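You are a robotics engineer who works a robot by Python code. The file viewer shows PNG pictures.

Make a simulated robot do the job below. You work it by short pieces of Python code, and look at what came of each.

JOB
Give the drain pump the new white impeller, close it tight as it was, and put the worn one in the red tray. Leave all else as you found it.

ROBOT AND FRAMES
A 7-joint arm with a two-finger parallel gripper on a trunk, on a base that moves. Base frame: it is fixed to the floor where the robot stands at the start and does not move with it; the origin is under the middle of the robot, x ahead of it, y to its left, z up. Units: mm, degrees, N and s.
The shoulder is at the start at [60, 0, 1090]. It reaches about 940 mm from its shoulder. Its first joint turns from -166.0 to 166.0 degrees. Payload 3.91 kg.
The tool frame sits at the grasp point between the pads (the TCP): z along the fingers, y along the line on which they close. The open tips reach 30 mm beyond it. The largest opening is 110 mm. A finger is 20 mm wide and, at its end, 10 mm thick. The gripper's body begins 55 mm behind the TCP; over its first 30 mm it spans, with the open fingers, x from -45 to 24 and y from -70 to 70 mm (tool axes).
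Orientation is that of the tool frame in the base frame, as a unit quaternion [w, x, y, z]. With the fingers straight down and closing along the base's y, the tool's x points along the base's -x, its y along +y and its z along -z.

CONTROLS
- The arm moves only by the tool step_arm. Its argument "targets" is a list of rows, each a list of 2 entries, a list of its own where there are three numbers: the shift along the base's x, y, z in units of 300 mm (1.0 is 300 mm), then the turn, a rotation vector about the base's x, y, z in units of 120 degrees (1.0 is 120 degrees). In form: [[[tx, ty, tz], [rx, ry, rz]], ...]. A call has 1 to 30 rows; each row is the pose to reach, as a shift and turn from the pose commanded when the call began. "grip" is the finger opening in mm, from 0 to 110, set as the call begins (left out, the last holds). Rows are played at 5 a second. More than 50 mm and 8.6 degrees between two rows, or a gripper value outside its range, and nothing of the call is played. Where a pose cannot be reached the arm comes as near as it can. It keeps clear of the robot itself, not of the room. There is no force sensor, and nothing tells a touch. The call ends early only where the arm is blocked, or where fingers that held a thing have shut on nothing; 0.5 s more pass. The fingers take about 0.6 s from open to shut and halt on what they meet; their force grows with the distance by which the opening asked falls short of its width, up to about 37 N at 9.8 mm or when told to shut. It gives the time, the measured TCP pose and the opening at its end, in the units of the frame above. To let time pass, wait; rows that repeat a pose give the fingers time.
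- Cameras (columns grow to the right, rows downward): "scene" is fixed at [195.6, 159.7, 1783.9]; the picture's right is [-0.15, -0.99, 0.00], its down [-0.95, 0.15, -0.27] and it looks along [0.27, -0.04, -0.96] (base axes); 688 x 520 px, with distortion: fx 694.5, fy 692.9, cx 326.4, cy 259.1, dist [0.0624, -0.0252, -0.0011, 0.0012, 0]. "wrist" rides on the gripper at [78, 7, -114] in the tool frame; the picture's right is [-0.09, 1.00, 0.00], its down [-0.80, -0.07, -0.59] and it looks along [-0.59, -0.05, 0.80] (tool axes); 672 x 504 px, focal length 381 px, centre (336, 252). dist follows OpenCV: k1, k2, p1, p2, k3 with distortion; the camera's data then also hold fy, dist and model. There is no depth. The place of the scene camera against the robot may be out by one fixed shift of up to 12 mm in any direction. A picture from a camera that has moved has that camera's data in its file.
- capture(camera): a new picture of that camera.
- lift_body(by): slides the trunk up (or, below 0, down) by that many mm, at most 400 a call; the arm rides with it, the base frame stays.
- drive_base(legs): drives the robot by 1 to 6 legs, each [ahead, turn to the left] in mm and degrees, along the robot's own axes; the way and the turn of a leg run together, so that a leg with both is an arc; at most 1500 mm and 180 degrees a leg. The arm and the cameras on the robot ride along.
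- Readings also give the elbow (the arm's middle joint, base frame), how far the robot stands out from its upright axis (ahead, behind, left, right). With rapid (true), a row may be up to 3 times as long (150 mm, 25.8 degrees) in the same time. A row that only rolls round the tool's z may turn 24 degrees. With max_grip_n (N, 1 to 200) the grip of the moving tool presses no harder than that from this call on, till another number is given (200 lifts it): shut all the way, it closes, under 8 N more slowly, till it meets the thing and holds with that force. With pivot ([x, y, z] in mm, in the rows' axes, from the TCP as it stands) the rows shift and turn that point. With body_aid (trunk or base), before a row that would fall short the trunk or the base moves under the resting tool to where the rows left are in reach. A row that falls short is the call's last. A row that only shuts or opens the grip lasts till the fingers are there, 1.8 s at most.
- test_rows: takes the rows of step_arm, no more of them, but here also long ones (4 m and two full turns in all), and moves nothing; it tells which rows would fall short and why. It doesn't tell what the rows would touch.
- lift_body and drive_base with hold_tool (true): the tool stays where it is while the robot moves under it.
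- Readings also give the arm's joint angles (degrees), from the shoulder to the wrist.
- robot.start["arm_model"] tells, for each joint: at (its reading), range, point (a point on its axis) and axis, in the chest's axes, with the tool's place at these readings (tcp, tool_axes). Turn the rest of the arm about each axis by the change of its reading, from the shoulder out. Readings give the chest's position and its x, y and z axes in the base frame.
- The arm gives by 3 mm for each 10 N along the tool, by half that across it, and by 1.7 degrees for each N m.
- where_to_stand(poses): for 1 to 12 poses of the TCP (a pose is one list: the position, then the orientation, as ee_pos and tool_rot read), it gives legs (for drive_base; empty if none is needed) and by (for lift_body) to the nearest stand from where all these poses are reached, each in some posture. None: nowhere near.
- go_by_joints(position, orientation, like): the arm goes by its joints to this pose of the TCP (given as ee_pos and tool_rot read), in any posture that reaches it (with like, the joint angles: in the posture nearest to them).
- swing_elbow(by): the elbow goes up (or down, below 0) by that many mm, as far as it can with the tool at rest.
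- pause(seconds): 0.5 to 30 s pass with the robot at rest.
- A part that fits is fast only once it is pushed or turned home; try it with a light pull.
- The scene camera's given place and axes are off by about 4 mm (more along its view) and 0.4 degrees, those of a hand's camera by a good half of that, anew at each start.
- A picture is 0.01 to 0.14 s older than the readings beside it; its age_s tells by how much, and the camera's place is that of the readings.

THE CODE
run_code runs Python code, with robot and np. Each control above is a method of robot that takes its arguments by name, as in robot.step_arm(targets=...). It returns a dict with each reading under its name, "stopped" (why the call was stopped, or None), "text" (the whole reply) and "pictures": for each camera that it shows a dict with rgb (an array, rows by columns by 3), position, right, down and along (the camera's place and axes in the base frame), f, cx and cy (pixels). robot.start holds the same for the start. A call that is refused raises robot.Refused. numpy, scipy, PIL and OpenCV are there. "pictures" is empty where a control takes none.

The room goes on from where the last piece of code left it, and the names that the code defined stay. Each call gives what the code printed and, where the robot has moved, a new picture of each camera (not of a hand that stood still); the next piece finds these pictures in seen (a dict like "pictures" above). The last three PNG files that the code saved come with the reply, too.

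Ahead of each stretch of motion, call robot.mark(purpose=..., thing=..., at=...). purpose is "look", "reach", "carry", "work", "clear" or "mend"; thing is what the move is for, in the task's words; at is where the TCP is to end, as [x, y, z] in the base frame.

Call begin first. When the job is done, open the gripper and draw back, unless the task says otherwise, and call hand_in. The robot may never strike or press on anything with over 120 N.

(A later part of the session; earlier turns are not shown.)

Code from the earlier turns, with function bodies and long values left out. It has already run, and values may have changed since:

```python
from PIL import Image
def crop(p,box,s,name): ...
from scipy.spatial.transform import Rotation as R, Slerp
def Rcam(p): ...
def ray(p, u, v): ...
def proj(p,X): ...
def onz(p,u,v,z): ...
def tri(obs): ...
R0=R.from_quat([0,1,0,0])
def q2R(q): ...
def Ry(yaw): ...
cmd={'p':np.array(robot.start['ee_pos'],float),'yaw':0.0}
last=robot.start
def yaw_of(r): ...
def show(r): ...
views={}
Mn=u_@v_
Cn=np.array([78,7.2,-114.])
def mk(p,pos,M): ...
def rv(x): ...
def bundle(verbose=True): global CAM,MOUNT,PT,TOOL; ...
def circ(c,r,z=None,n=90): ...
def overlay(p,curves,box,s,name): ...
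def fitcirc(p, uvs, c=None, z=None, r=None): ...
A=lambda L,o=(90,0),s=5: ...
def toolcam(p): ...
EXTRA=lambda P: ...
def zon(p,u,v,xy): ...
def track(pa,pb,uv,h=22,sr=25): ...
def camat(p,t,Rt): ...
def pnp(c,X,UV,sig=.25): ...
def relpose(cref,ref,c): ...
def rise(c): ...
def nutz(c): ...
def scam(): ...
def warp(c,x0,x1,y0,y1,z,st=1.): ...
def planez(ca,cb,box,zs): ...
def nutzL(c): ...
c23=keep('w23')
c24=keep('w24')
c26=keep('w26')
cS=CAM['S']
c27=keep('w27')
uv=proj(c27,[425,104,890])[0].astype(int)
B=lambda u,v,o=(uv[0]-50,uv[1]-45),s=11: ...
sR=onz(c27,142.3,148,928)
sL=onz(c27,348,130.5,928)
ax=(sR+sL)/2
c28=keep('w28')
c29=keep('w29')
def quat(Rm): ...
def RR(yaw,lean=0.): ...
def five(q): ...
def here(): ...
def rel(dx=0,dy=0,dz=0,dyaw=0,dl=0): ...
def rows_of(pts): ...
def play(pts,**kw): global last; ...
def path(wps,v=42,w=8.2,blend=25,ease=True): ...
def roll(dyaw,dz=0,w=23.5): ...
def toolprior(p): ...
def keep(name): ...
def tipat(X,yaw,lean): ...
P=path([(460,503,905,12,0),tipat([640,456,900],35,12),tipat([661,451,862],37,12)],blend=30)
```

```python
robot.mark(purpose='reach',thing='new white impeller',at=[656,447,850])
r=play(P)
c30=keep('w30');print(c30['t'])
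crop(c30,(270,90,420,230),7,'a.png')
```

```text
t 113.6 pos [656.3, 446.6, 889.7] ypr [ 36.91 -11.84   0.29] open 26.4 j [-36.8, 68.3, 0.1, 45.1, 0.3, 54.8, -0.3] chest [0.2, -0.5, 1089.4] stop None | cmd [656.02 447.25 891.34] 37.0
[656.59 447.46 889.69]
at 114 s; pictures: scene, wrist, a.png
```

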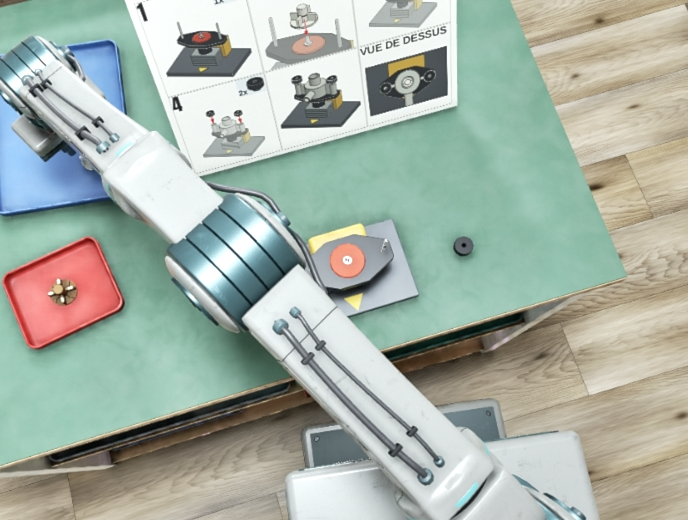

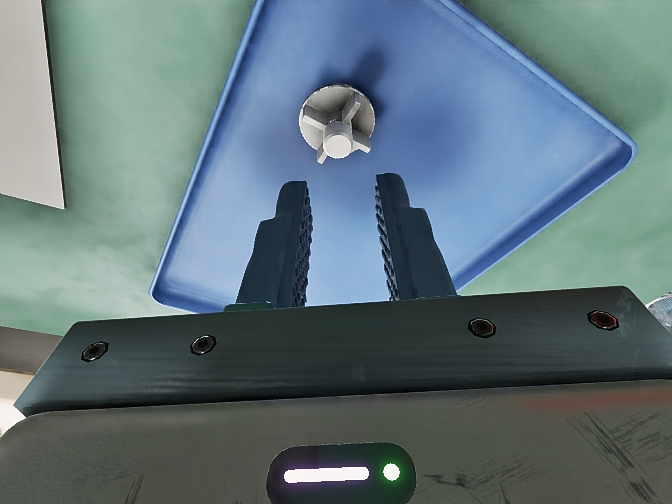

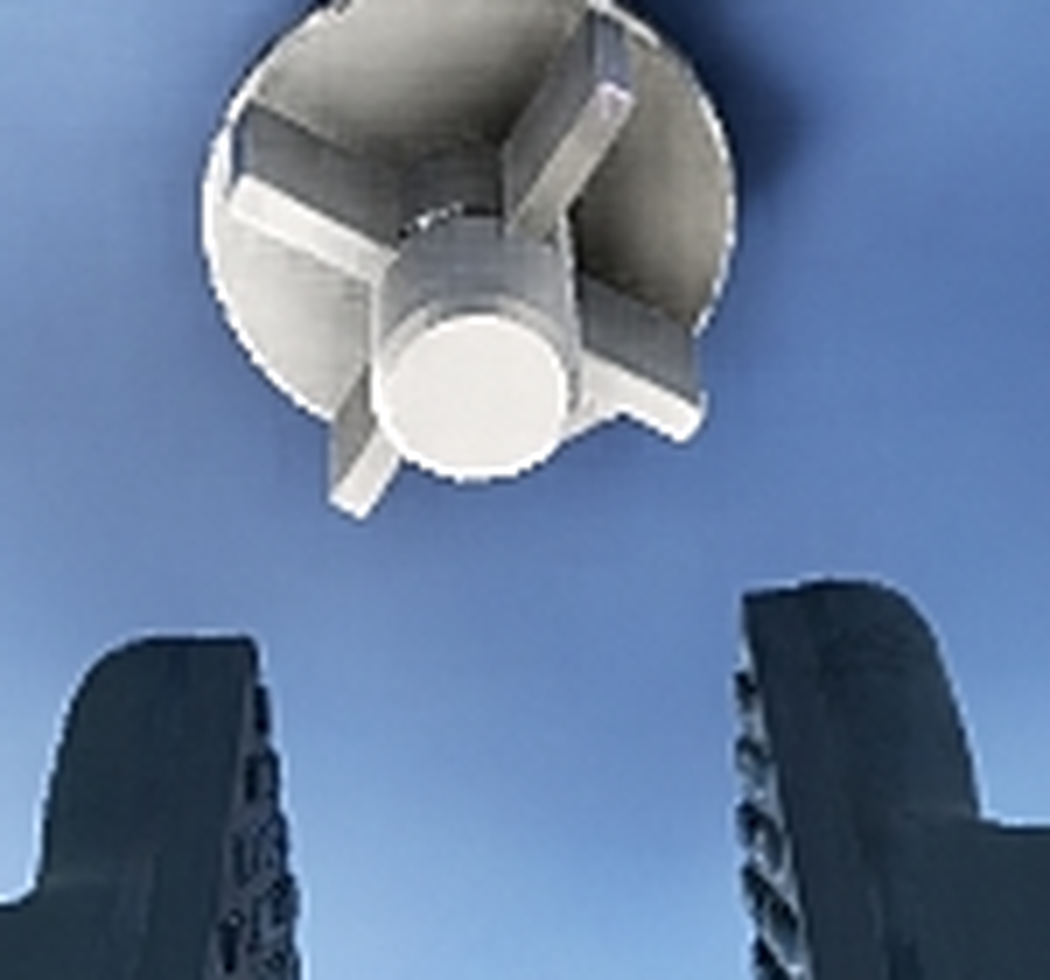

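```python
from scipy.ndimage import map_coordinates
def edgepts(c,cen3,r,angs,fn,sign,w=2.5):
    g=fn(c['rgb'].astype(float)); out=[]
    for a in np.radians(angs):
        rr=np.linspace(r-w,r+w,61);X=np.c_[cen3[0]+rr*np.cos(a),cen3[1]+rr*np.sin(a),np.full(61,cen3[2])];uv=proj(c,X)
        s=map_coordinates(g,[uv[:,1]-.5,uv[:,0]-.5],order=3);d=np.convolve(np.gradient(s)*sign,np.hanning(9),'same');out.append(uv[np.argmax(d)])
    return out
B=lambda u,v,o=(270,90),s=7:(o[0]+u/s,o[1]+v/s)
f=fitcirc(c30,[B(*a) for a in [(201,210),(250,90),(320,8),(625,8),(700,100),(738,210),(705,325),(320,418),(235,330)]],z=805.5);print(f)
E=edgepts(c30,[*f[0],805.5],f[2],[a for a in range(0,360,6) if 110<a<340],lambda im:im[...,0],-1)
print('r=19',fitcirc(c30,E,r=19),'z',fitcirc(c30,E,z=805.5))
print('worn ref r (seated)',fitcirc(c24,[(200+u/4.7,100+v/4.7) for u,v in [(467,360),(520,240),(590,193),(660,179),(750,198),(830,262),(868,340)]],c=[424.73,104.02]))
k=zon(c30,*B(476,398),f[0]);print('knob',k)
vt=[onz(c30,*B(*a),817.7) for a in [(238,192),(694,424),(618,88),(345,508)]];print(vt,np.mean(vt,0),np.degrees(np.arctan2(*(vt[1]-vt[0])[1::-1])),np.degrees(np.arctan2(*(vt[3]-vt[2])[1::-1])),np.linalg.norm(vt[1]-vt[0]))
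print(tri([(cS,72+445/20,138+402/20),(c30,*proj(c30,[*f[0],805.5])[0])]))
overlay(c30,[circ([*f[0],805.5],f[2]),circ([*f[0],k[2]],6.5),np.array([onz(c30,*e,805.5) for e in E])],(285,70,390,175),9,'a.png')
```

```text
(array([659.07, 448.58]), 805.5, np.float64(19.09647629102482), np.float64(0.2587655928022988))
r=19 (array([658.61, 448.35]), np.float64(806.3890012285448), 19, np.float64(0.40568196232952836)) z (array([659.01, 448.62]), 805.5, np.float64(19.07808741753109), np.float64(0.40763579322587556))
worn ref r (seated) (array([424.73, 104.02]), np.float64(889.6523507748768), np.float64(19.09149261698968), np.float64(0.2269245846011281))
knob [659.12 448.5  826.87]
[array([658.92, 430.05, 817.7 ]), array([657.76, 466.27, 817.7 ]), array([639.93, 447.5 , 817.7 ]), array([676.75, 448.52, 817.7 ])] [658.34 448.09 817.7 ] 91.84444522443623 1.582939901722926 36.236705923604354
(array([667.16, 454.17, 791.15]), array([1.5, 1.5]))
at 114 s; pictures: a.png
```

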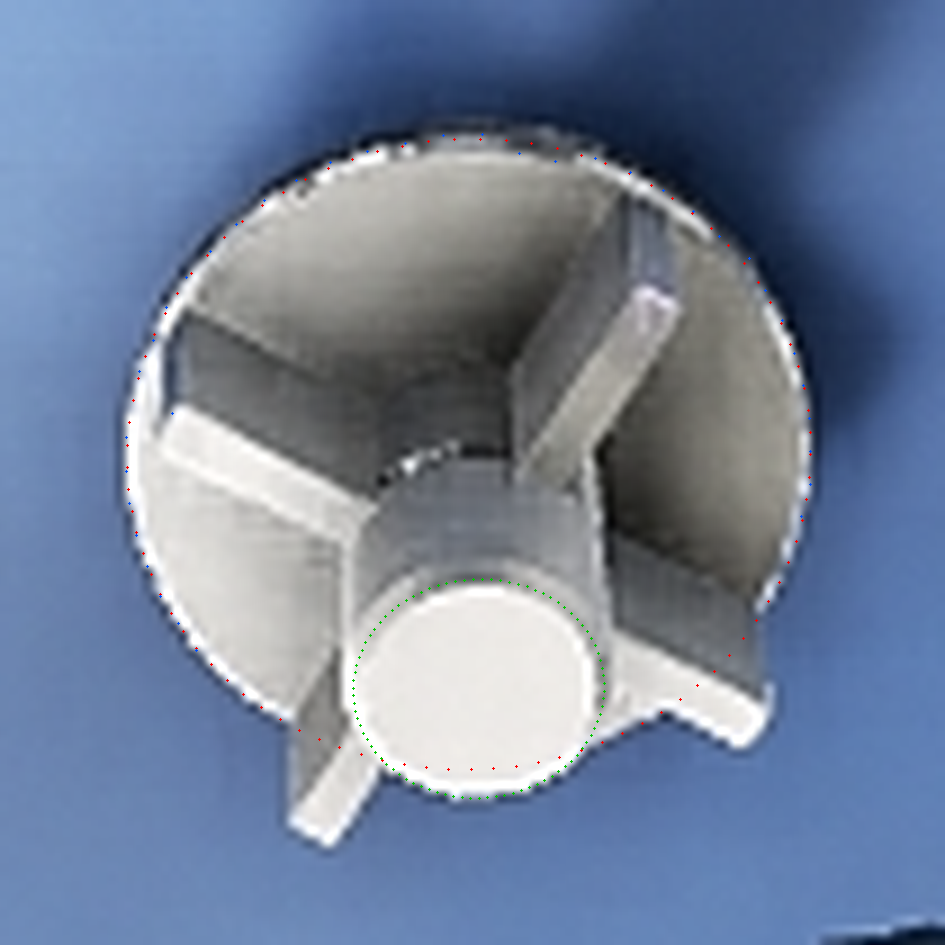

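```python
off=c30['t']-cmd['p']
T=tipat([659.1,448.5,819.8],37,12);T[:3]-=off*[1,1,.7]
robot.mark(purpose='reach',thing='new white impeller',at=[654,445,849])
r=play(path([T],v=22))
c31=keep('w31');print(c31['t'],c31['t']+c31['Rt']@[0,0,30])
overlay(c31,[circ([659.1,448.5,805.5],19.09),circ([659.1,448.5,826.9],6.5)],(270,120,420,250),7,'a.png')
```

```text
t 114.8 pos [654.2, 446.7, 850.0] ypr [ 36.78 -11.9    0.15] open 26.4 j [-36.8, 71.2, 0.1, 46.1, 0.2, 50.9, -0.1] chest [0.2, -0.5, 1089.4] stop None | cmd [653.55 444.53 850.3 ] 37.0
[654.6  446.41 850.36] [659.53 450.2  821.01]
at 115 s; pictures: scene, wrist, a.png
```

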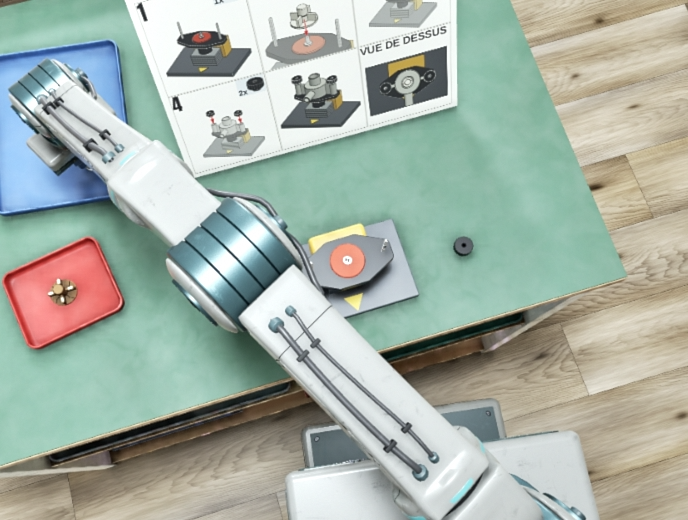

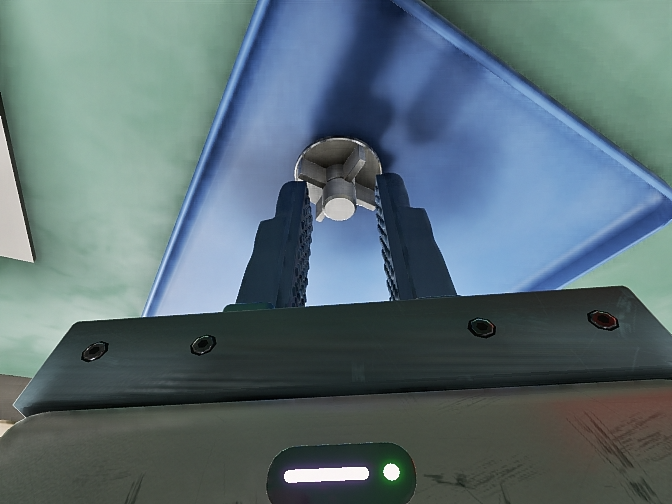

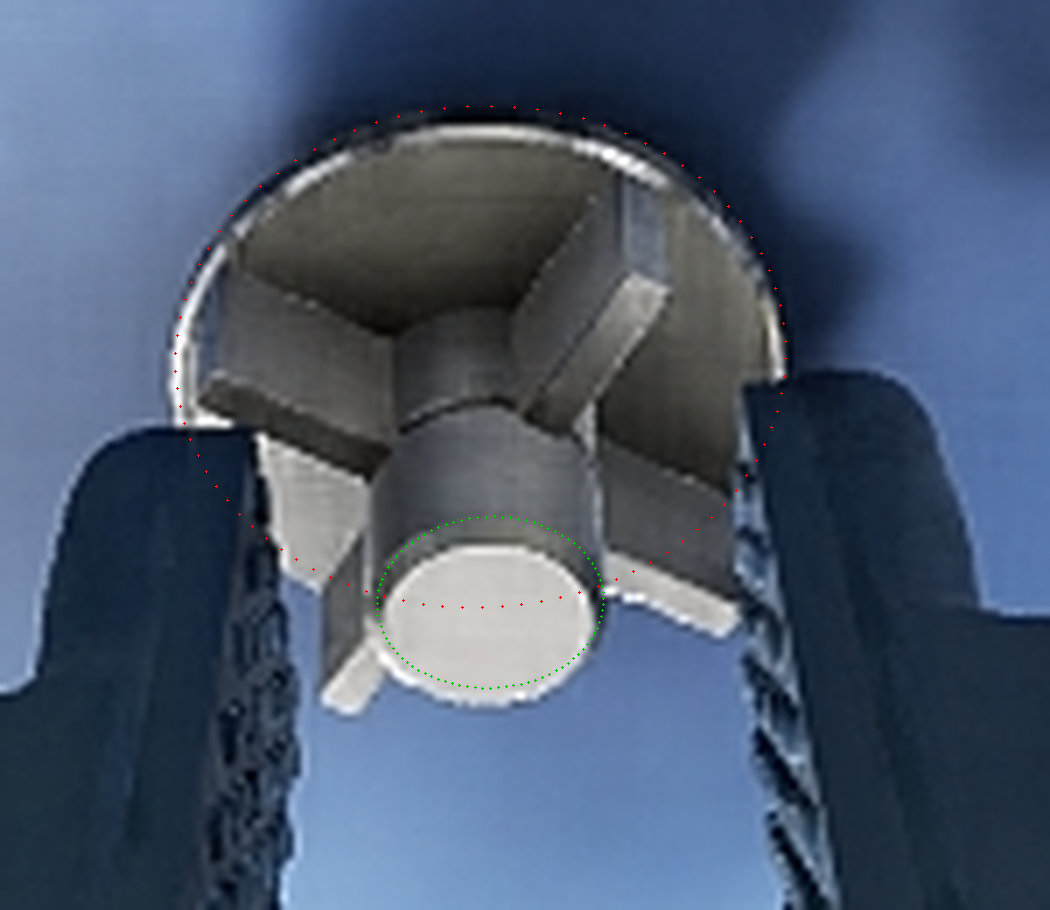

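```python
print(tri([(c30,338.1,146.9),(c31,339.7,208.9)]))
r=play([rel(.9,-1.3,-.6)],grip=0)
c32=keep('w32');print(c32['t'],c32['t']+c32['Rt']@[0,0,30])
crop(c32,(270,120,420,250),7,'a.png')
```

```text
(array([656.47, 446.62, 831.97]), array([0.1, 0.1]))
t 115.5 pos [654.5, 445.4, 849.2] ypr [ 36.93 -11.91   0.14] open 12.5 j [-36.7, 71.0, 0.1, 46.4, 0.2, 50.6, -0.3] chest [-0.0, -0.6, 1089.4] stop None | cmd [654.45 443.23 849.7 ] 37.0
[654.22 445.02 849.73] [659.17 448.8  820.39]
at 116 s; pictures: scene, wrist, a.png
```

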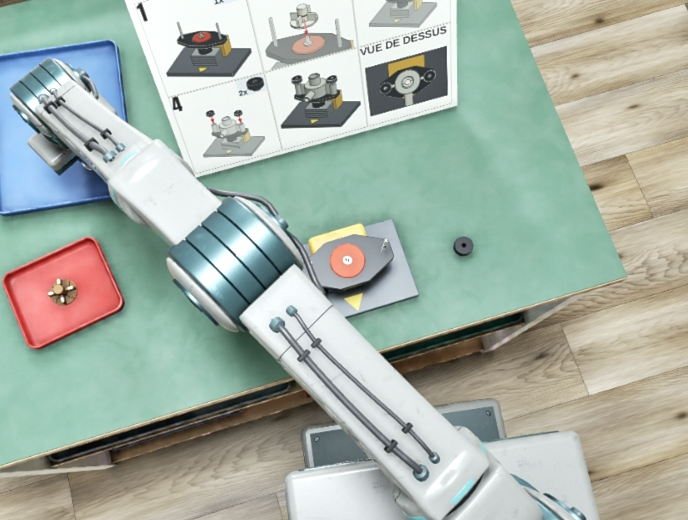

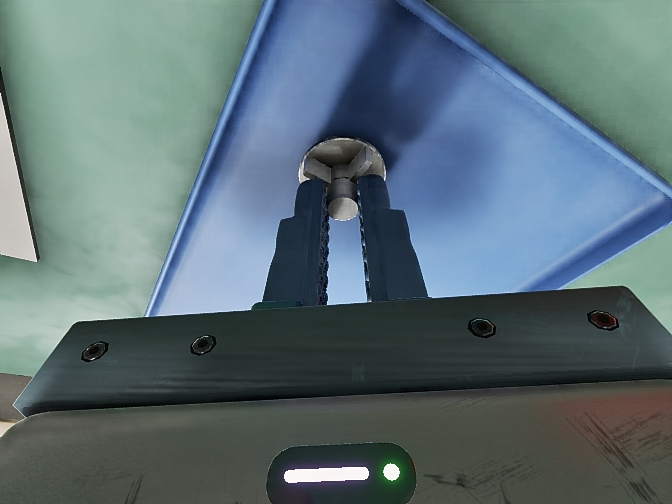

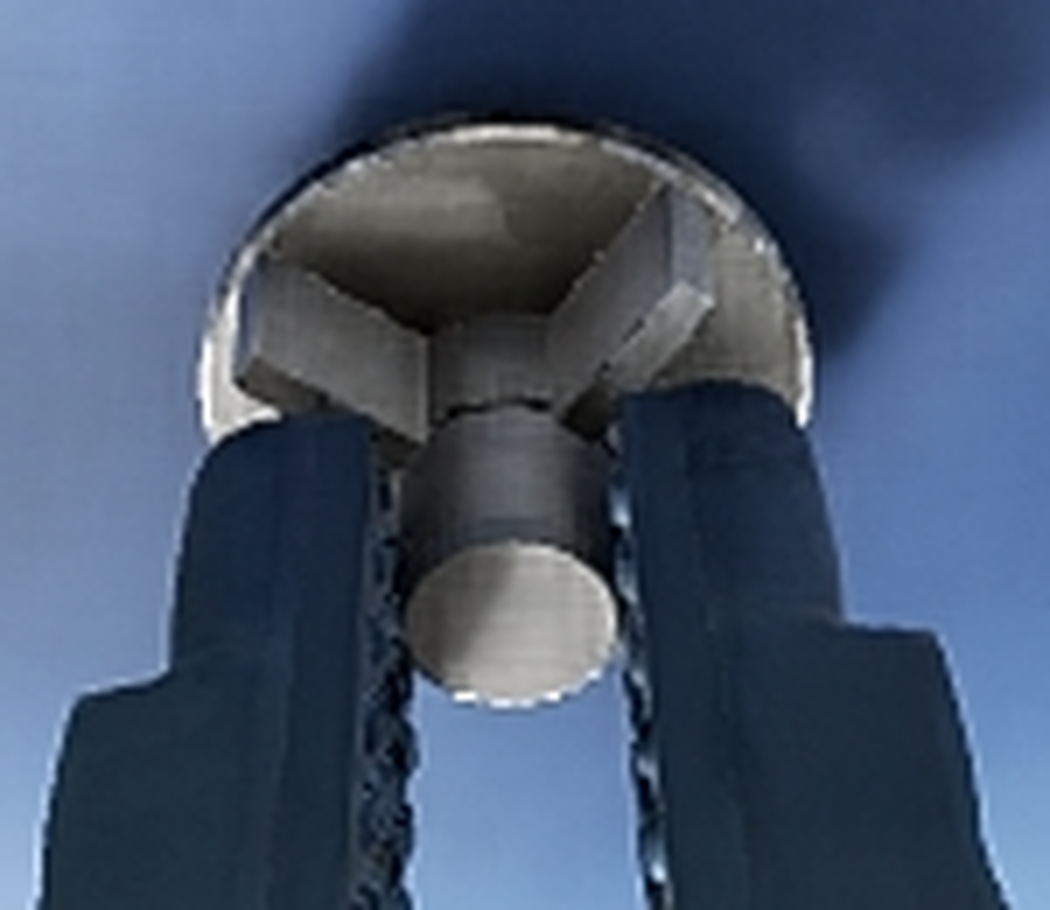

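```python
def intool(c,X): return c['Rt'].T@(np.array(X)-c['t'])
def width(c,v0,v1,ul,ur,fn):
    # outermost edges of the disc, left and right, as angle between the tangent planes
    g=fn(c['rgb'].astype(float));best=[]
    for (a,b,sg) in (ul,ur):
        us=np.arange(a,b,.05);pts=[]
        for v in np.arange(v0,v1,1.):
            s=map_coordinates(g,[np.full(len(us),v-.5),us-.5],order=3);d=np.convolve(np.gradient(s)*sg,np.hanning(21),'same');pts.append((us[np.argmax(d)],v))
        best.append(pts)
    return best
for nm,c,z in (('c30',c30,805.5),('c31',c31,805.5),('c32',c32,805.5)):
    uvk={'c30':(338.1,146.9),'c31':(339.7,208.9),'c32':(270+511/7,120+624/7)}[nm]
    K=onz(c,*uvk,827.5)
    angs=[a+37 for a in list(range(92,135,3))+list(range(228,268,3))] if nm!='c30' else [a+37 for a in list(range(75,135,3))+list(range(228,320,3))]
    E=edgepts(c,[K[0],K[1],z],19,angs,lambda im:im[...,0],-1,w=2)
    f1=fitcirc(c,E,r=19.0);k=zon(c,*uvk,f1[0]);print(nm,f1,'knob',k,'in tool',intool(c,k))
    for zk in (826.5,827.5,828.5): print('   ',zk,onz(c,*uvk,zk),intool(c,onz(c,*uvk,zk)))
K=onz(c29,342.4,204,826.5)
E=edgepts(c29,[K[0],K[1],804.5],19,[a+9 for a in list(range(100,260,4))+list(range(-40,40,4))],lambda im:im[...,0],1,w=2)
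f1=fitcirc(c29,E,r=19.0);k=zon(c29,342.4,204,f1[0]);print('worn',f1,k,intool(c29,k))
print('worn seated',intool(c24,[424.72,104.12,911.84]))
overlay(c29,[circ([*f1[0],f1[1]],19),circ(k,6.2)],(280,120,410,240),7,'a.png')
```

```text
c30 (array([658.44, 448.14]), np.float64(806.7540770260209), 19.0, np.float64(0.07951035302824272)) knob [658.46 448.1  828.11] in tool [10.83 -0.81 60.64]
    826.5 [659.32 448.69 826.5 ] [10.15 -0.86 62.44]
    827.5 [658.79 448.33 827.5 ] [10.58 -0.83 61.32]
    828.5 [658.26 447.96 828.5 ] [11.   -0.79 60.21]
c31 (array([658.93, 448.18]), np.float64(808.3907095766447), 19.0, np.float64(0.29970353541800693)) knob [658.94 448.17 828.7 ] in tool [ 0.06 -1.24 22.12]
    826.5 [660.57 449.27 826.5 ] [-1.41 -1.35 24.69]
    827.5 [659.83 448.77 827.5 ] [-0.74 -1.3  23.52]
    828.5 [659.09 448.27 828.5 ] [-0.08 -1.25 22.36]
c32 (array([658.32, 448.79]), np.float64(805.776399941169), 19.0, np.float64(0.2569612182814156)) knob [658.6  448.38 827.28] in tool [-0.74  0.03 23.11]
    826.5 [659.17 448.78 826.5 ] [-1.26 -0.   24.02]
    827.5 [658.43 448.27 827.5 ] [-0.59  0.03 22.85]
    828.5 [657.7  447.76 828.5 ] [ 0.08  0.07 21.69]
worn (array([458.96, 503.44]), np.float64(805.6940341288679), 19.0, np.float64(0.4839075673822998)) [458.94 503.69 827.94] [ 1.8  -0.02 22.8 ]
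worn seated [ 0.66  0.23 24.4 ]
at 116 s; pictures: a.png
```

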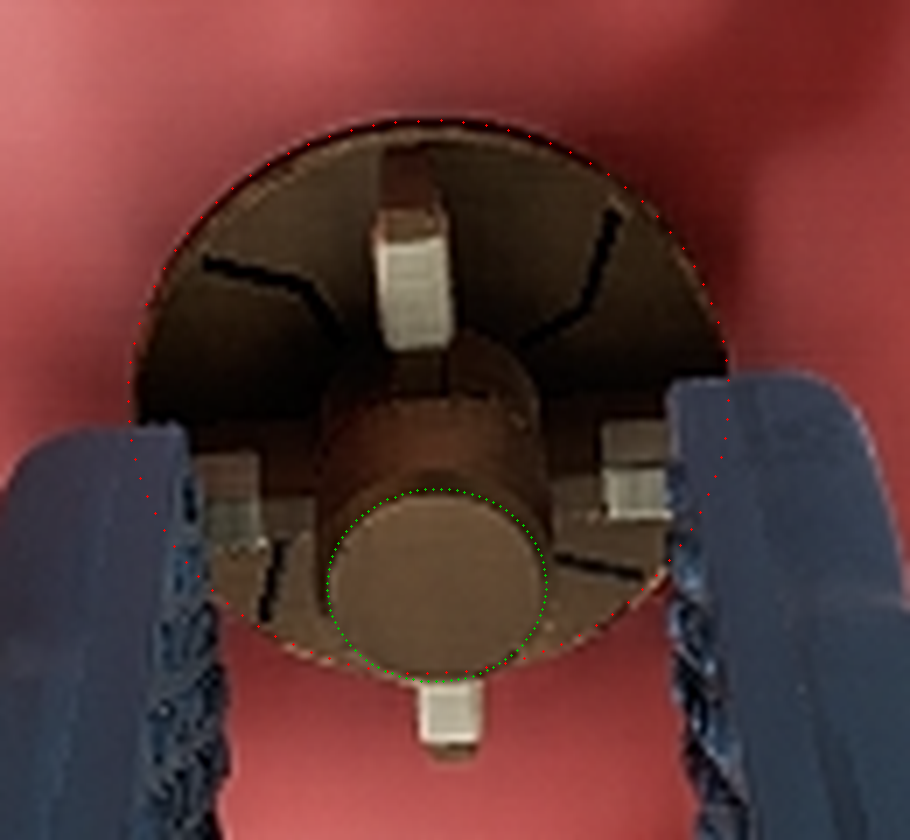

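```python
KT=np.array([-.7,0,23.])
def knobat(X,yaw=44,lean=12): return np.r_[np.array(X,float)-RR(yaw,lean).apply(KT),yaw,lean]
P=path([rel(-3,-2,65),knobat([560,310,975],40),knobat([425,103.3,985]),knobat([424.6,103.0,932])],blend=30,v=42)
print(len(P),robot.test_rows(targets=rows_of(P+[knobat([425,104,905])]))['text'])
robot.mark(purpose='carry',thing='new white impeller',at=[float(a) for a in knobat([425,103.7,912])[:3]])
r=play(P)
c33=keep('w33');print(c33['t'],c33['t']+c33['Rt']@KT,track(c32,c33,(343,209.1),h=14),track(c32,c33,(343,160),h=18))
crop(c33,(220,80,480,280),5.4,'a.png')
```

```text
15 every row is in reach
t 119.0 pos [420.9, 100.7, 952.0] ypr [ 43.81 -11.96  -0.11] open 12.5 j [-5.7, 16.0, 7.1, 136.3, 13.4, 18.1, -43.8] chest [0.3, -0.5, 1089.4] stop None | cmd [420.67  99.2  954.35] 44.0
[421.04 101.05 952.77] [425.   104.8  930.42] (array([343.2, 209.3]), 0.8037503361701965) (array([342.6, 159.8]), 0.7822533845901489)
at 119 s; pictures: scene, wrist, a.png
```

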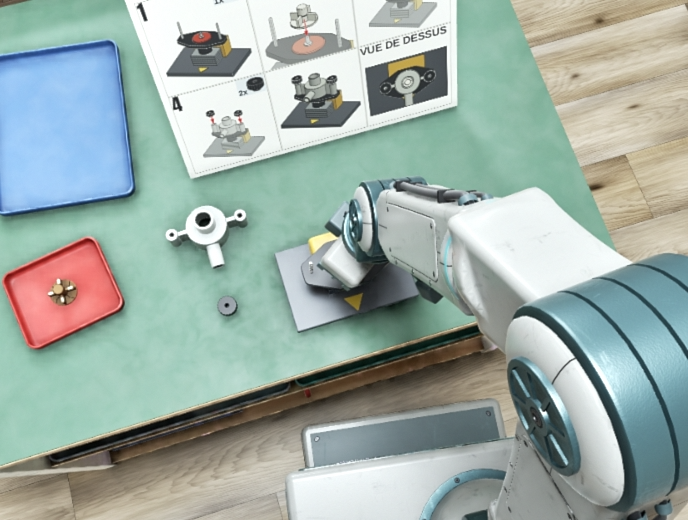

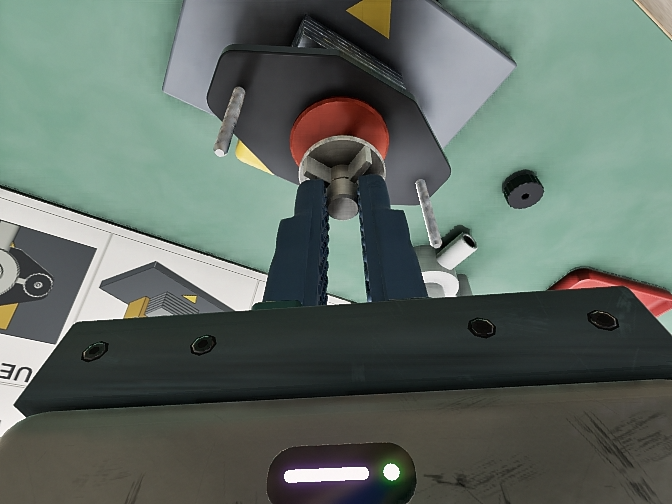

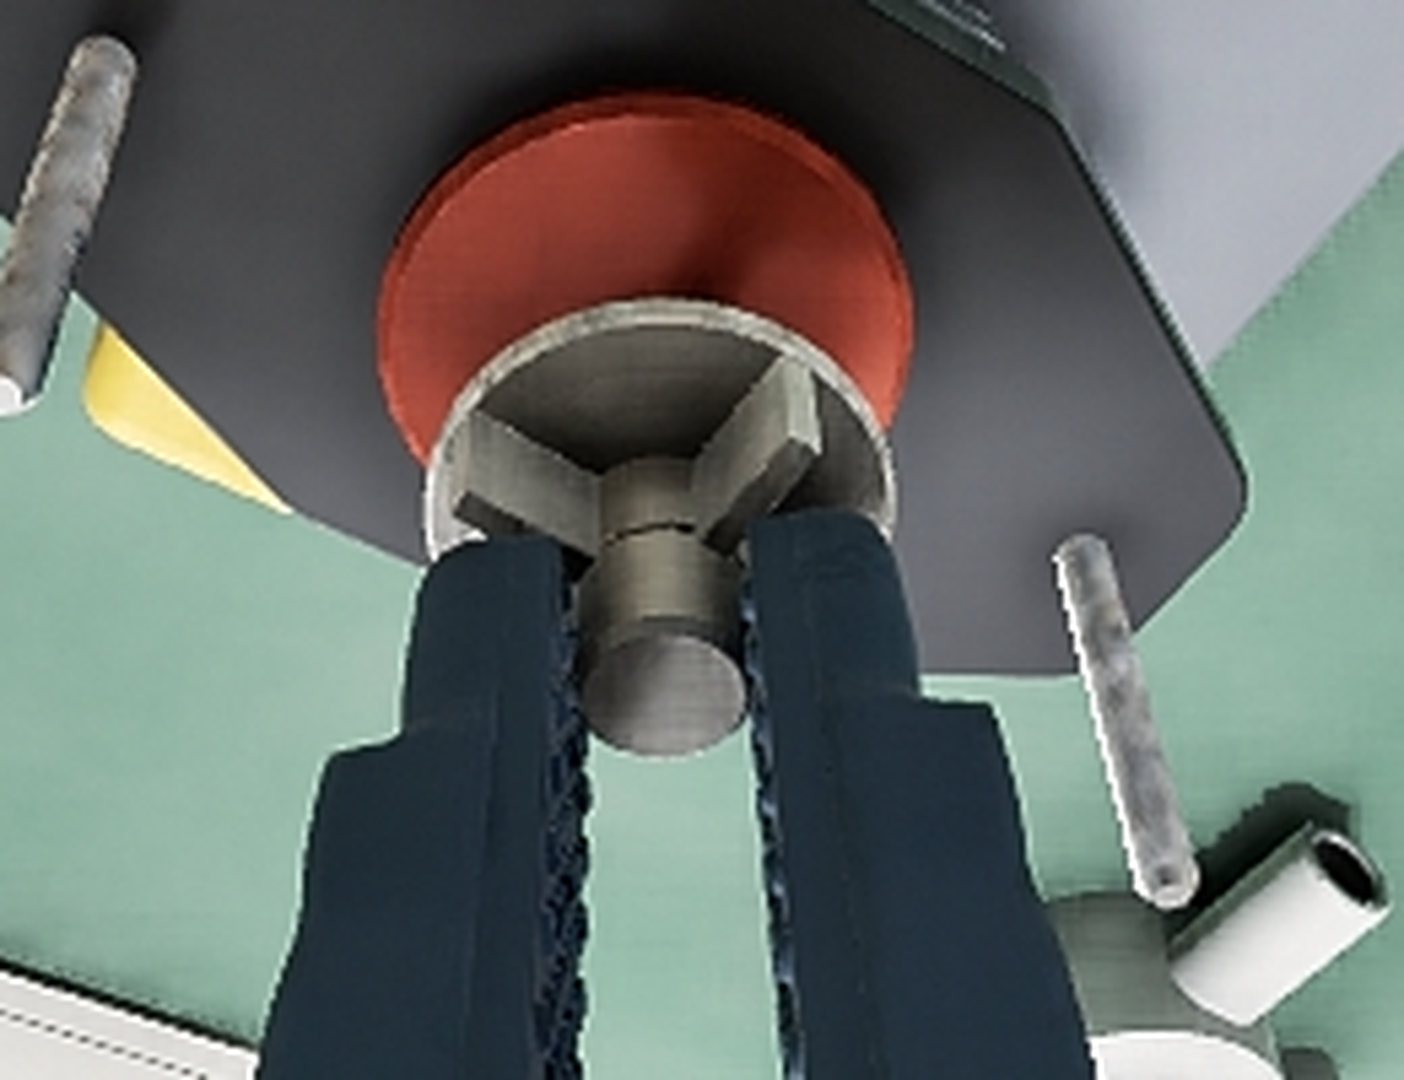

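```python
def two(c,a,b,s=14,h=14,name='a.png'):
    ims=[Image.fromarray(c['rgb']).crop((u-h,v-h,u+h,v+h)).resize((2*h*s,2*h*s),Image.LANCZOS) for u,v in (a,b)]
    o=Image.new('RGB',(4*h*s,2*h*s));o.paste(ims[0],(0,0));o.paste(ims[1],(2*h*s,0));o.save(name)
two(c33,(220,152),(436,243),s=22)
K=c33['t']+c33['Rt']@KT
red=lambda im:im[...,0]-im[...,1]
for nm,c,y,a0 in (('c33',c33,44,[425,104]),('c24',c24,9,[424.73,104.02]),('c26',c26,9,[424.73,104.02]),('c23',c23,9,[425,103.5]),('c27',c27,-15,[425.2,103.4])):
    E=edgepts(c,[*a0,883.5],24,[a+y for a in list(range(80,282,4))],red,-1,w=2.5)
    print(nm,'seal',fitcirc(c,E,z=883.5),fitcirc(c,E,r=24))
E=edgepts(c33,[K[0],K[1],K[2]-22.5],19,[a+44 for a in range(90,272,4)],lambda im:im[...,1],-1,w=1.5)
f1=fitcirc(c33,E,r=19);print('disc',f1,zon(c33,343.1,209.2,f1[0]),K)
overlay(c33,[circ([*f1[0],f1[1]],19),np.array([onz(c33,*e,f1[1]) for e in E])],(280,90,410,230),7,'b.png')
```

```text
c33 seal (array([425.58, 104.86]), 883.5, np.float64(23.955776605228532), np.float64(0.10939683114010233)) (array([365.13,  53.82]), np.float64(1044.844561806027), 24, np.float64(2.9129904577266194e-08))
c24 seal (array([425.03, 104.19]), 883.5, np.float64(23.894015838718218), np.float64(0.3218914411038685)) (array([373.4 ,  99.92]), np.float64(1046.3472629975126), 24, np.float64(3.947059832278532e-08))
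c26 seal (array([425.36, 103.67]), 883.5, np.float64(23.801265698562577), np.float64(0.14797043880339572)) (array([373.9 , 100.92]), np.float64(1059.3548538509756), 24, np.float64(2.0138806830013986e-07))
c23 seal (array([425.38, 103.47]), 883.5, np.float64(23.901536526893057), np.float64(0.06852913834747924)) (array([425.69, 103.51]), np.float64(882.6974087985247), 24, np.float64(0.0688102513122476))
c27 seal (array([425.32, 103.15]), 883.5, np.float64(23.904942478614494), np.float64(0.053073632443962904)) (array([425.59, 102.99]), np.float64(882.6137696252598), 24, np.float64(0.05328413421652377))
disc (array([424.54, 104.76]), np.float64(907.8077953953256), 19, np.float64(0.10422911176944448)) [424.68 104.61 930.82] [425.   104.8  930.42]
at 119 s; pictures: a.png, b.png
```

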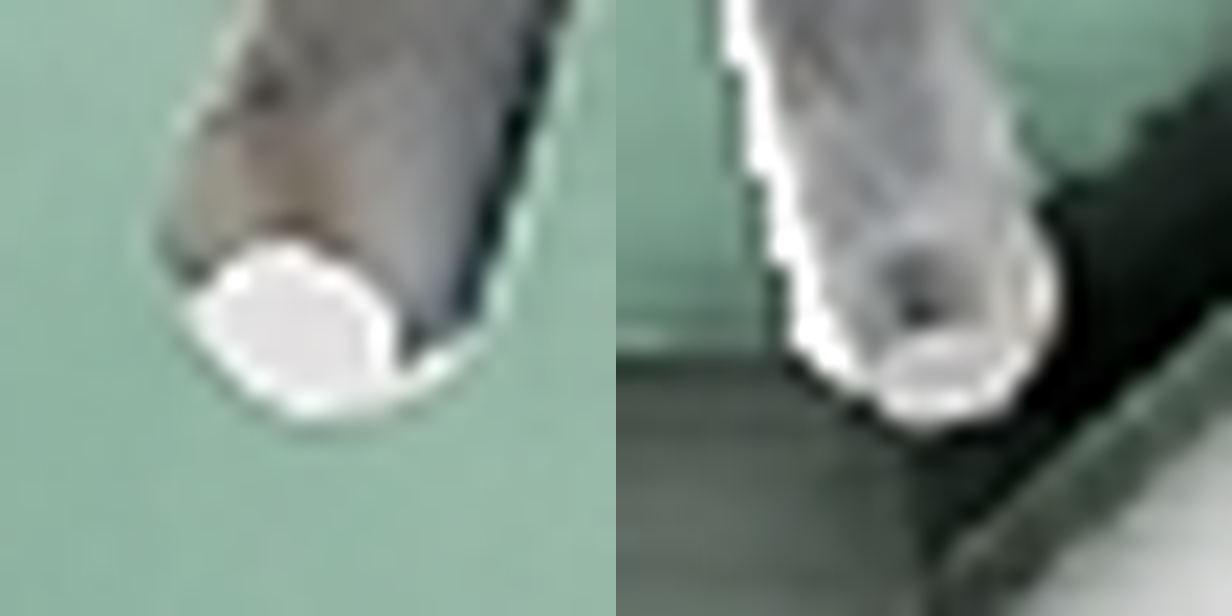

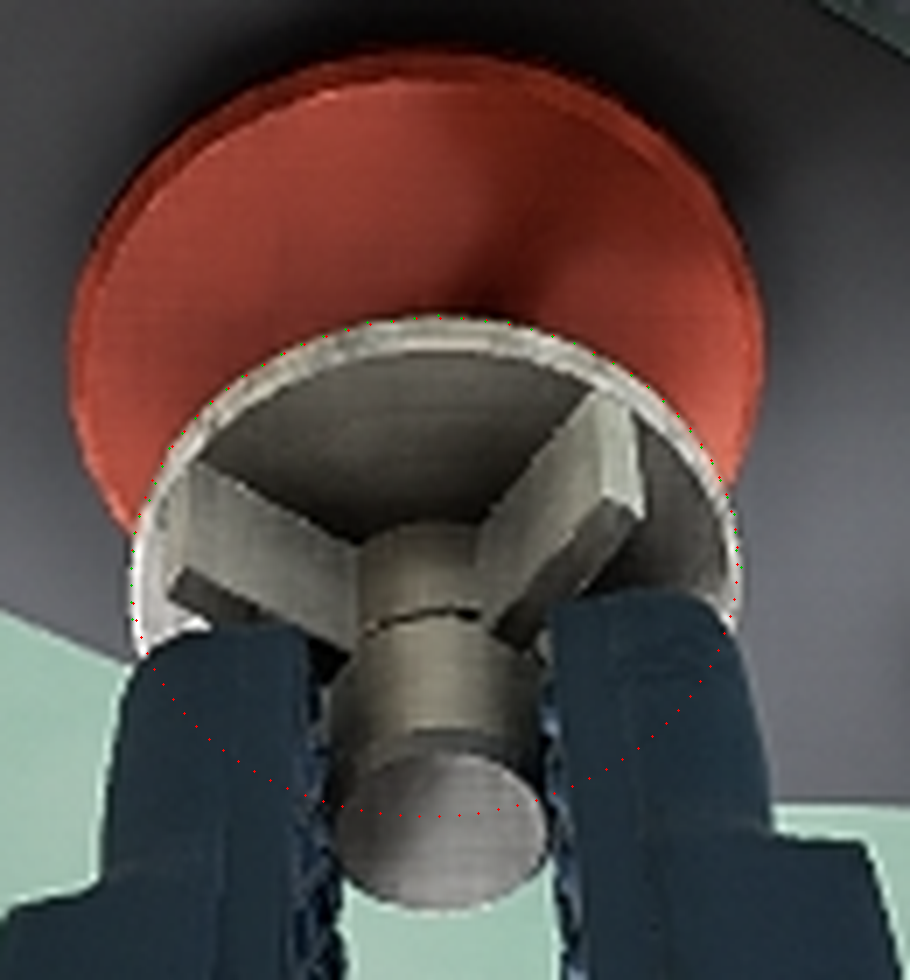

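```python
sR=onz(c33,219.5,153,928.3);sL=onz(c33,436.8,246.2,928.3);ax=(sR+sL)/2;print(sR,sL,np.linalg.norm(sR-sL),ax)
ref33=[((219.5,153),928.3,7),((436.8,246.2),928.3,5),((238.5,90),881.7,7),((420,183),881.7,7),((449,170),881.7,8),((413,100),881.7,8),((228,48),881.7,10),((515,65),812.1,8),((388,36),812.1,10),((163,91),812.1,8)]
def impstate(c):
    cc=relpose(c33,ref33,c);k,s=track(c33,c,(343.1,209.2),h=12);d,s2=track(c33,c,(343,160),h=18)
    print('  knob(nominal)',cc['t']+cc['Rt']@KT,'res',np.abs(cc['res']).max().round(2),len(cc['res'])//2,'in hand',k,d,'cmd knob',cmd['p']+RR(cmd['yaw'],cmd['lean']).apply(KT),'read',c['t']+c['Rt']@KT);return cc
robot.mark(purpose='carry',thing='new white impeller',at=[float(a) for a in knobat([425,104,912])[:3]])
r=play(path([rel(.6,.2,-5),rel(.6,.2,-11)],v=6))
c34=impstate(keep('w34'))
crop(c34,(220,80,480,280),5,'a.png')
```

```text
[432.8   54.66 928.3 ] [417.5  154.06 928.3 ] 100.56530892027452 [425.15 104.36 928.3 ]
t 119.9 pos [422.8, 101.7, 945.1] ypr [ 43.81 -12.06  -0.15] open 12.5 j [-5.4, 17.3, 7.6, 136.3, 13.7, 16.6, -44.2] chest [-0.3, -0.6, 1089.6] stop None | cmd [421.27  99.4  943.35] 44.0
  knob(nominal) [426.52 105.54 923.36] res 0.26 9 in hand [343.1 209.2] [343. 160.] cmd knob [425.2 103.2 921. ] read [426.78 105.   923.05]
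at 120 s; pictures: scene, wrist, a.png
```

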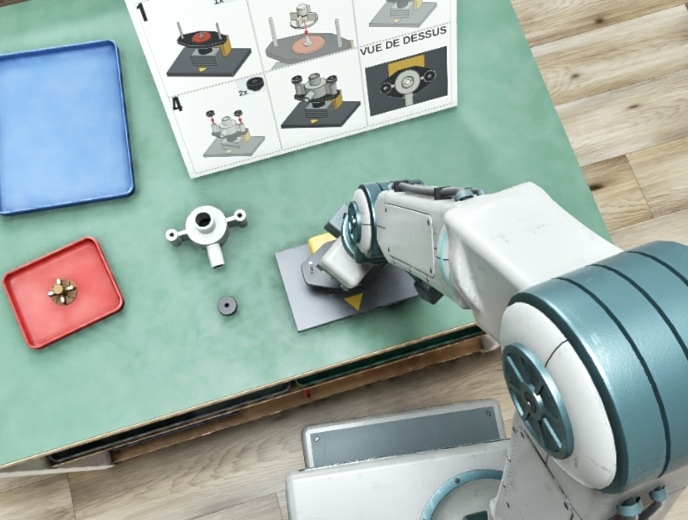

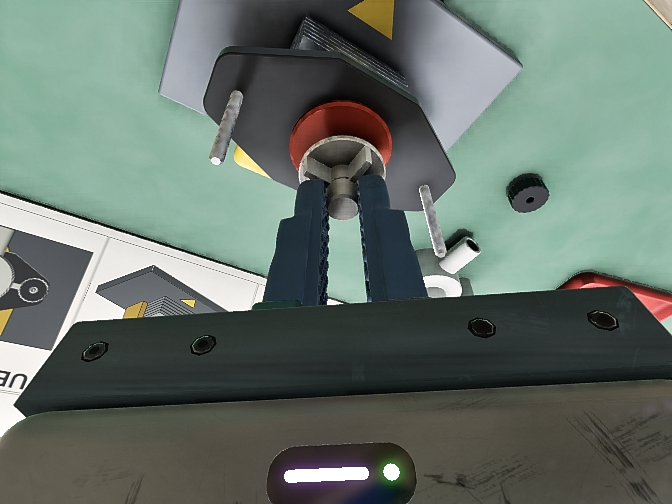

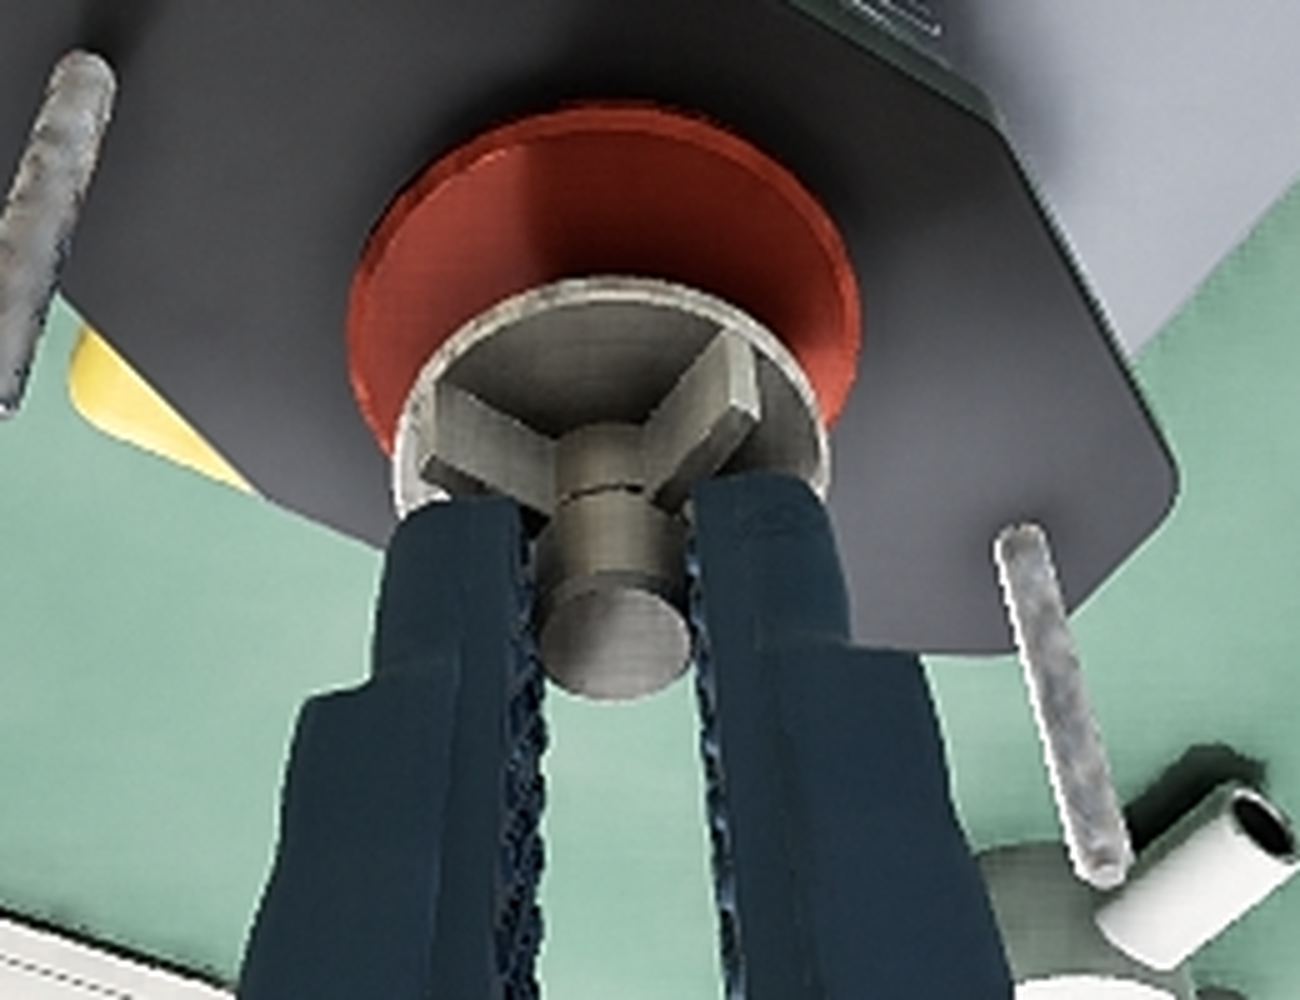

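```python
robot.mark(purpose='work',thing='new white impeller: fit on the shaft',at=[float(a) for a in knobat([425,104,912])[:3]])
r=play([rel(-.6,-.5,.3),rel(-1.2,-1.0,.3),rel(-1.7,-1.4,0)])
c35=impstate(keep('w35'))
```

```text
t 120.9 pos [419.1, 99.1, 943.2] ypr [ 43.71 -11.92  -0.2 ] open 12.5 j [-5.0, 17.4, 7.8, 136.8, 13.9, 16.0, -44.5] chest [0.2, -0.8, 1089.3] stop None | cmd [419.57  98.   943.35] 44.0
  knob(nominal) [424.31 103.42 920.55] res 0.21 8 in hand [343.1 209.2] [343. 160.] cmd knob [423.5 101.8 921. ] read [423.74 103.29 920.35]
at 121 s; pictures: scene, wrist
```

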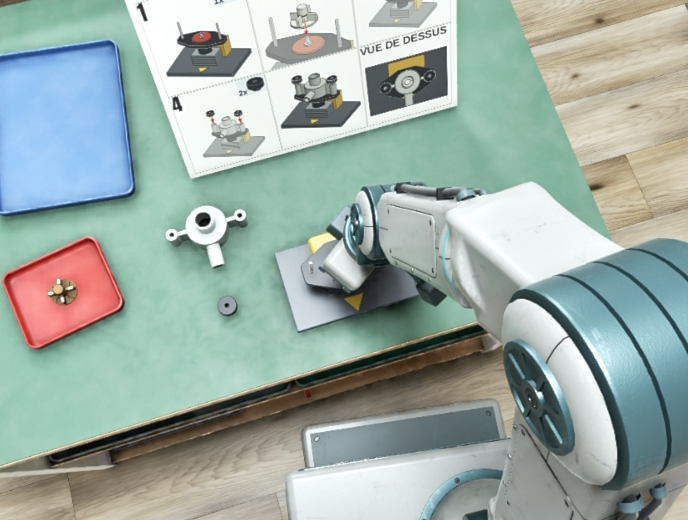

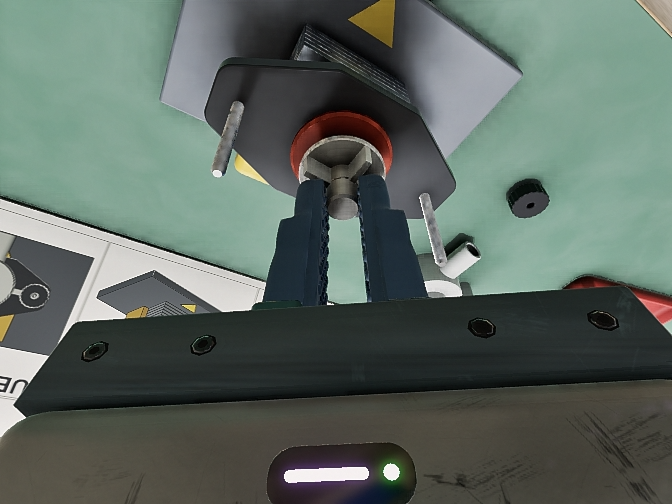

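```python
robot.mark(purpose='work',thing='new white impeller: press home',at=[float(a) for a in knobat([425,104,912])[:3]])
r=play(path([rel(.5,.6,-4),rel(.5,.6,-15.5)],v=4))
c36=impstate(keep('w36'))
crop(c36,(200,80,480,300),5,'a.png')
```

```text
t 122.3 pos [419.7, 100.3, 933.6] ypr [ 43.83 -12.13  -0.3 ] open 12.4 j [-4.8, 18.9, 8.2, 136.8, 14.0, 14.4, -44.8] chest [-0.8, 0.3, 1090.6] stop None | cmd [420.07  98.6  927.85] 44.0
  knob(nominal) [424.81 106.8  912.47] res 20.07 4 in hand [341.7 208. ] [342.6 160. ] cmd knob [424.  102.4 905.5] read [424.13 104.4  911.91]
at 122 s; pictures: scene, wrist, a.png
```

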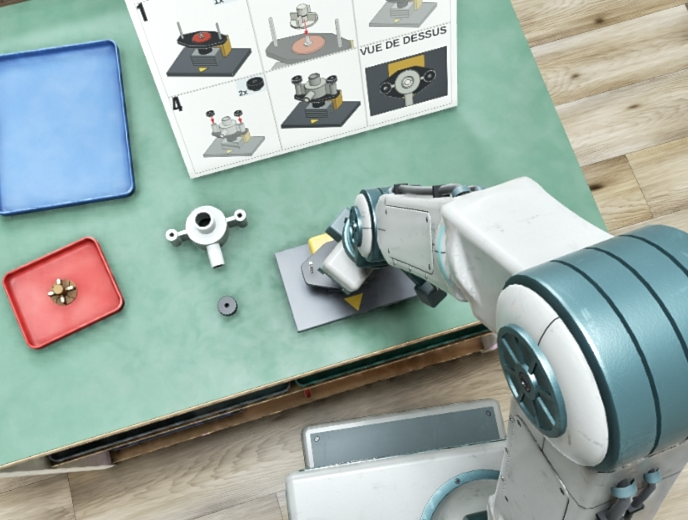

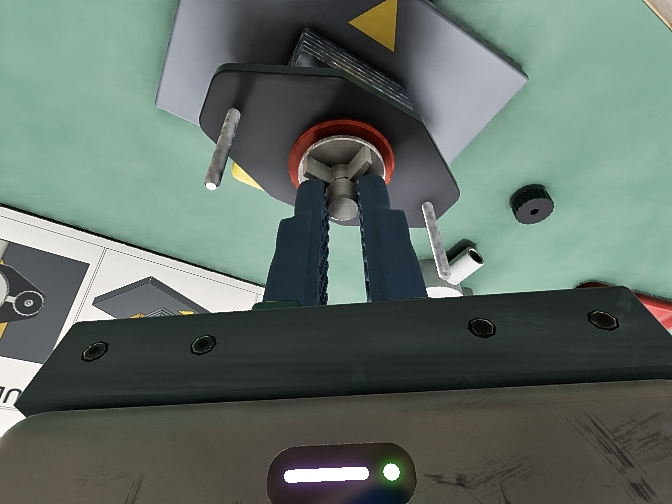

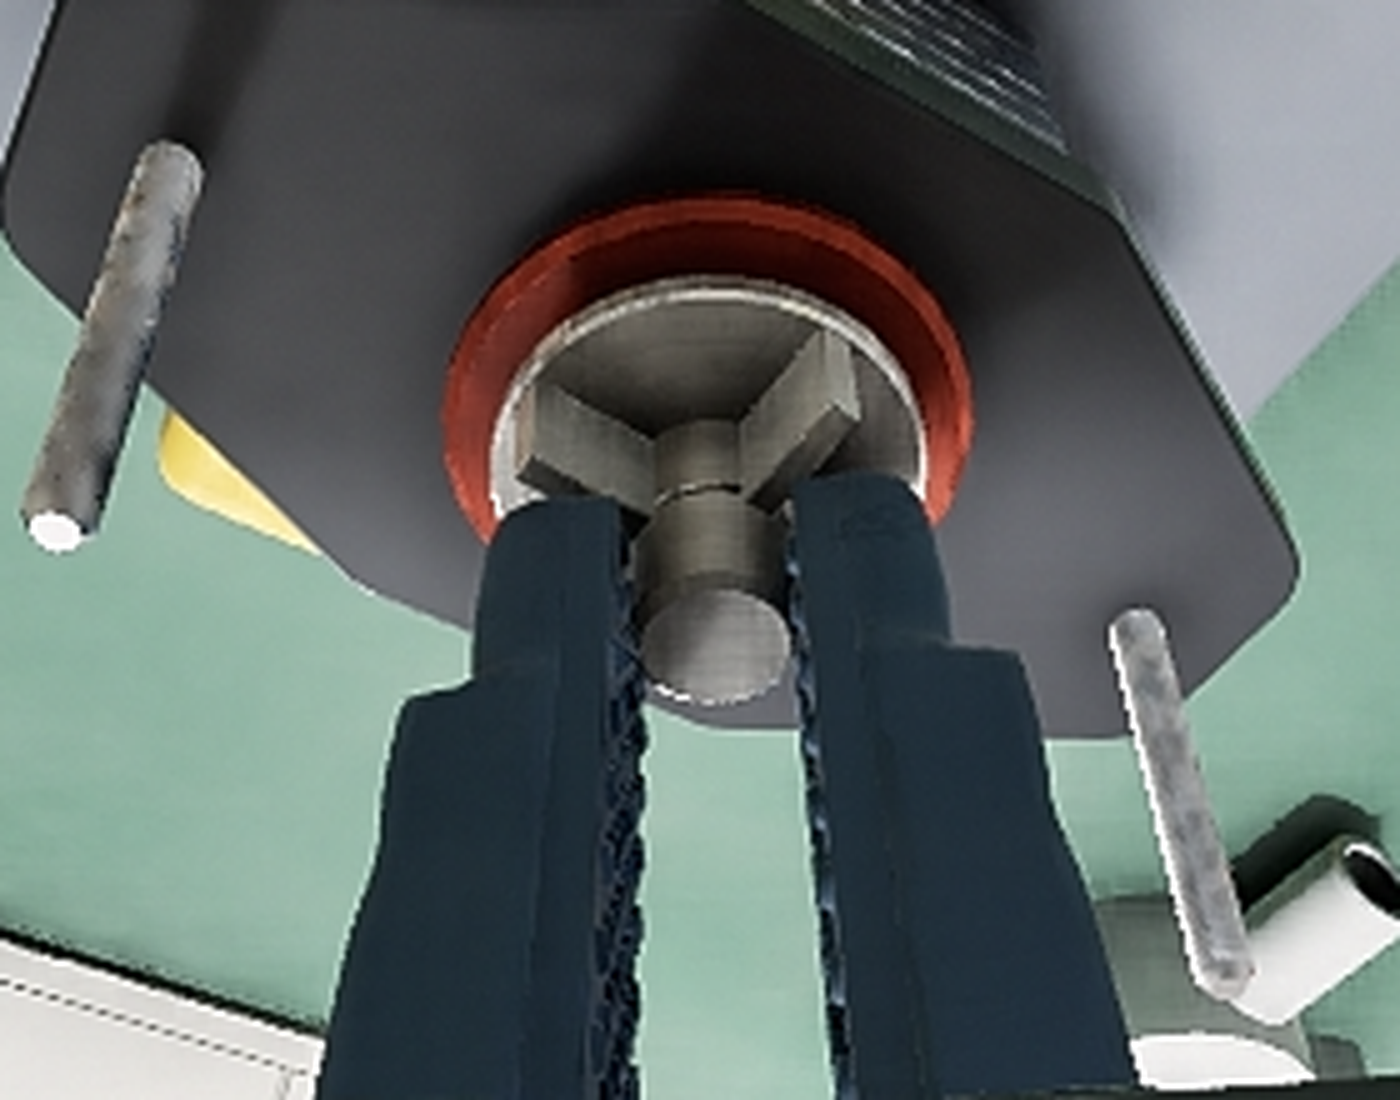

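```python
def seat(c,a,b,k):
    sR=onz(c,*a,928);sL=onz(c,*b,928);ax=(sR+sL)/2;print(sR,sL,np.linalg.norm(sR-sL),ax,'knob',zon(c,*k,ax))
seat(c36,(211,186),(444.9,277.4),(343.1,209.4))
ref36=[((211,186),928.3,7),((444.9,277.4),928.3,6),((234,112),881.7,7),((428,205),881.7,7),((458,193),881.7,8),((423,123),881.7,8),((219,69),881.7,10),((527,77),812.1,8),((394,50),812.1,10),((156,105),812.1,8)]
robot.mark(purpose='work',thing='new white impeller: light pull to check the fit',at=[float(a) for a in knobat([425,104,912])[:3]])
r=play(path([rel(.2,.3,9.3)],v=4))
c37=keep('w37');cc=relpose(c36,ref36,c37);print('moved',cc['t']+cc['Rt']@KT-c36['t']-c36['Rt']@KT,np.abs(cc['res']).max(),len(cc['res']),'read',c37['t']+c37['Rt']@KT,track(c36,c37,(343,160),h=18))
seat(c37,track(c36,c37,(211,186),h=7)[0],track(c36,c37,(444.9,277.4),h=6,sr=8)[0],track(c36,c37,(343.1,209.4),h=12)[0])
```

```text
[433.49  57.86 928.  ] [417.08 155.55 928.  ] 99.06015406157752 [425.28 106.71 928.  ] knob [425.   107.05 912.23]
t 123.7 pos [418.7, 99.2, 936.2] ypr [ 43.81 -12.06  -0.15] open 12.4 j [-4.7, 18.2, 8.2, 137.0, 14.0, 15.0, -44.7] chest [0.5, 0.4, 1090.0] stop None | cmd [420.27  98.9  937.15] 44.0
moved [-0.46 -0.12  2.78] 0.18817838662991448 18 read [423.76 103.45 914.11] (array([343.2, 159.8]), 0.9709407687187195)
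[431.33  54.02 928.  ] [416.35 152.13 928.  ] 99.24784532697669 [423.84 103.07 928.  ] knob [423.47 103.5  914.33]
at 124 s; pictures: scene, wrist
```

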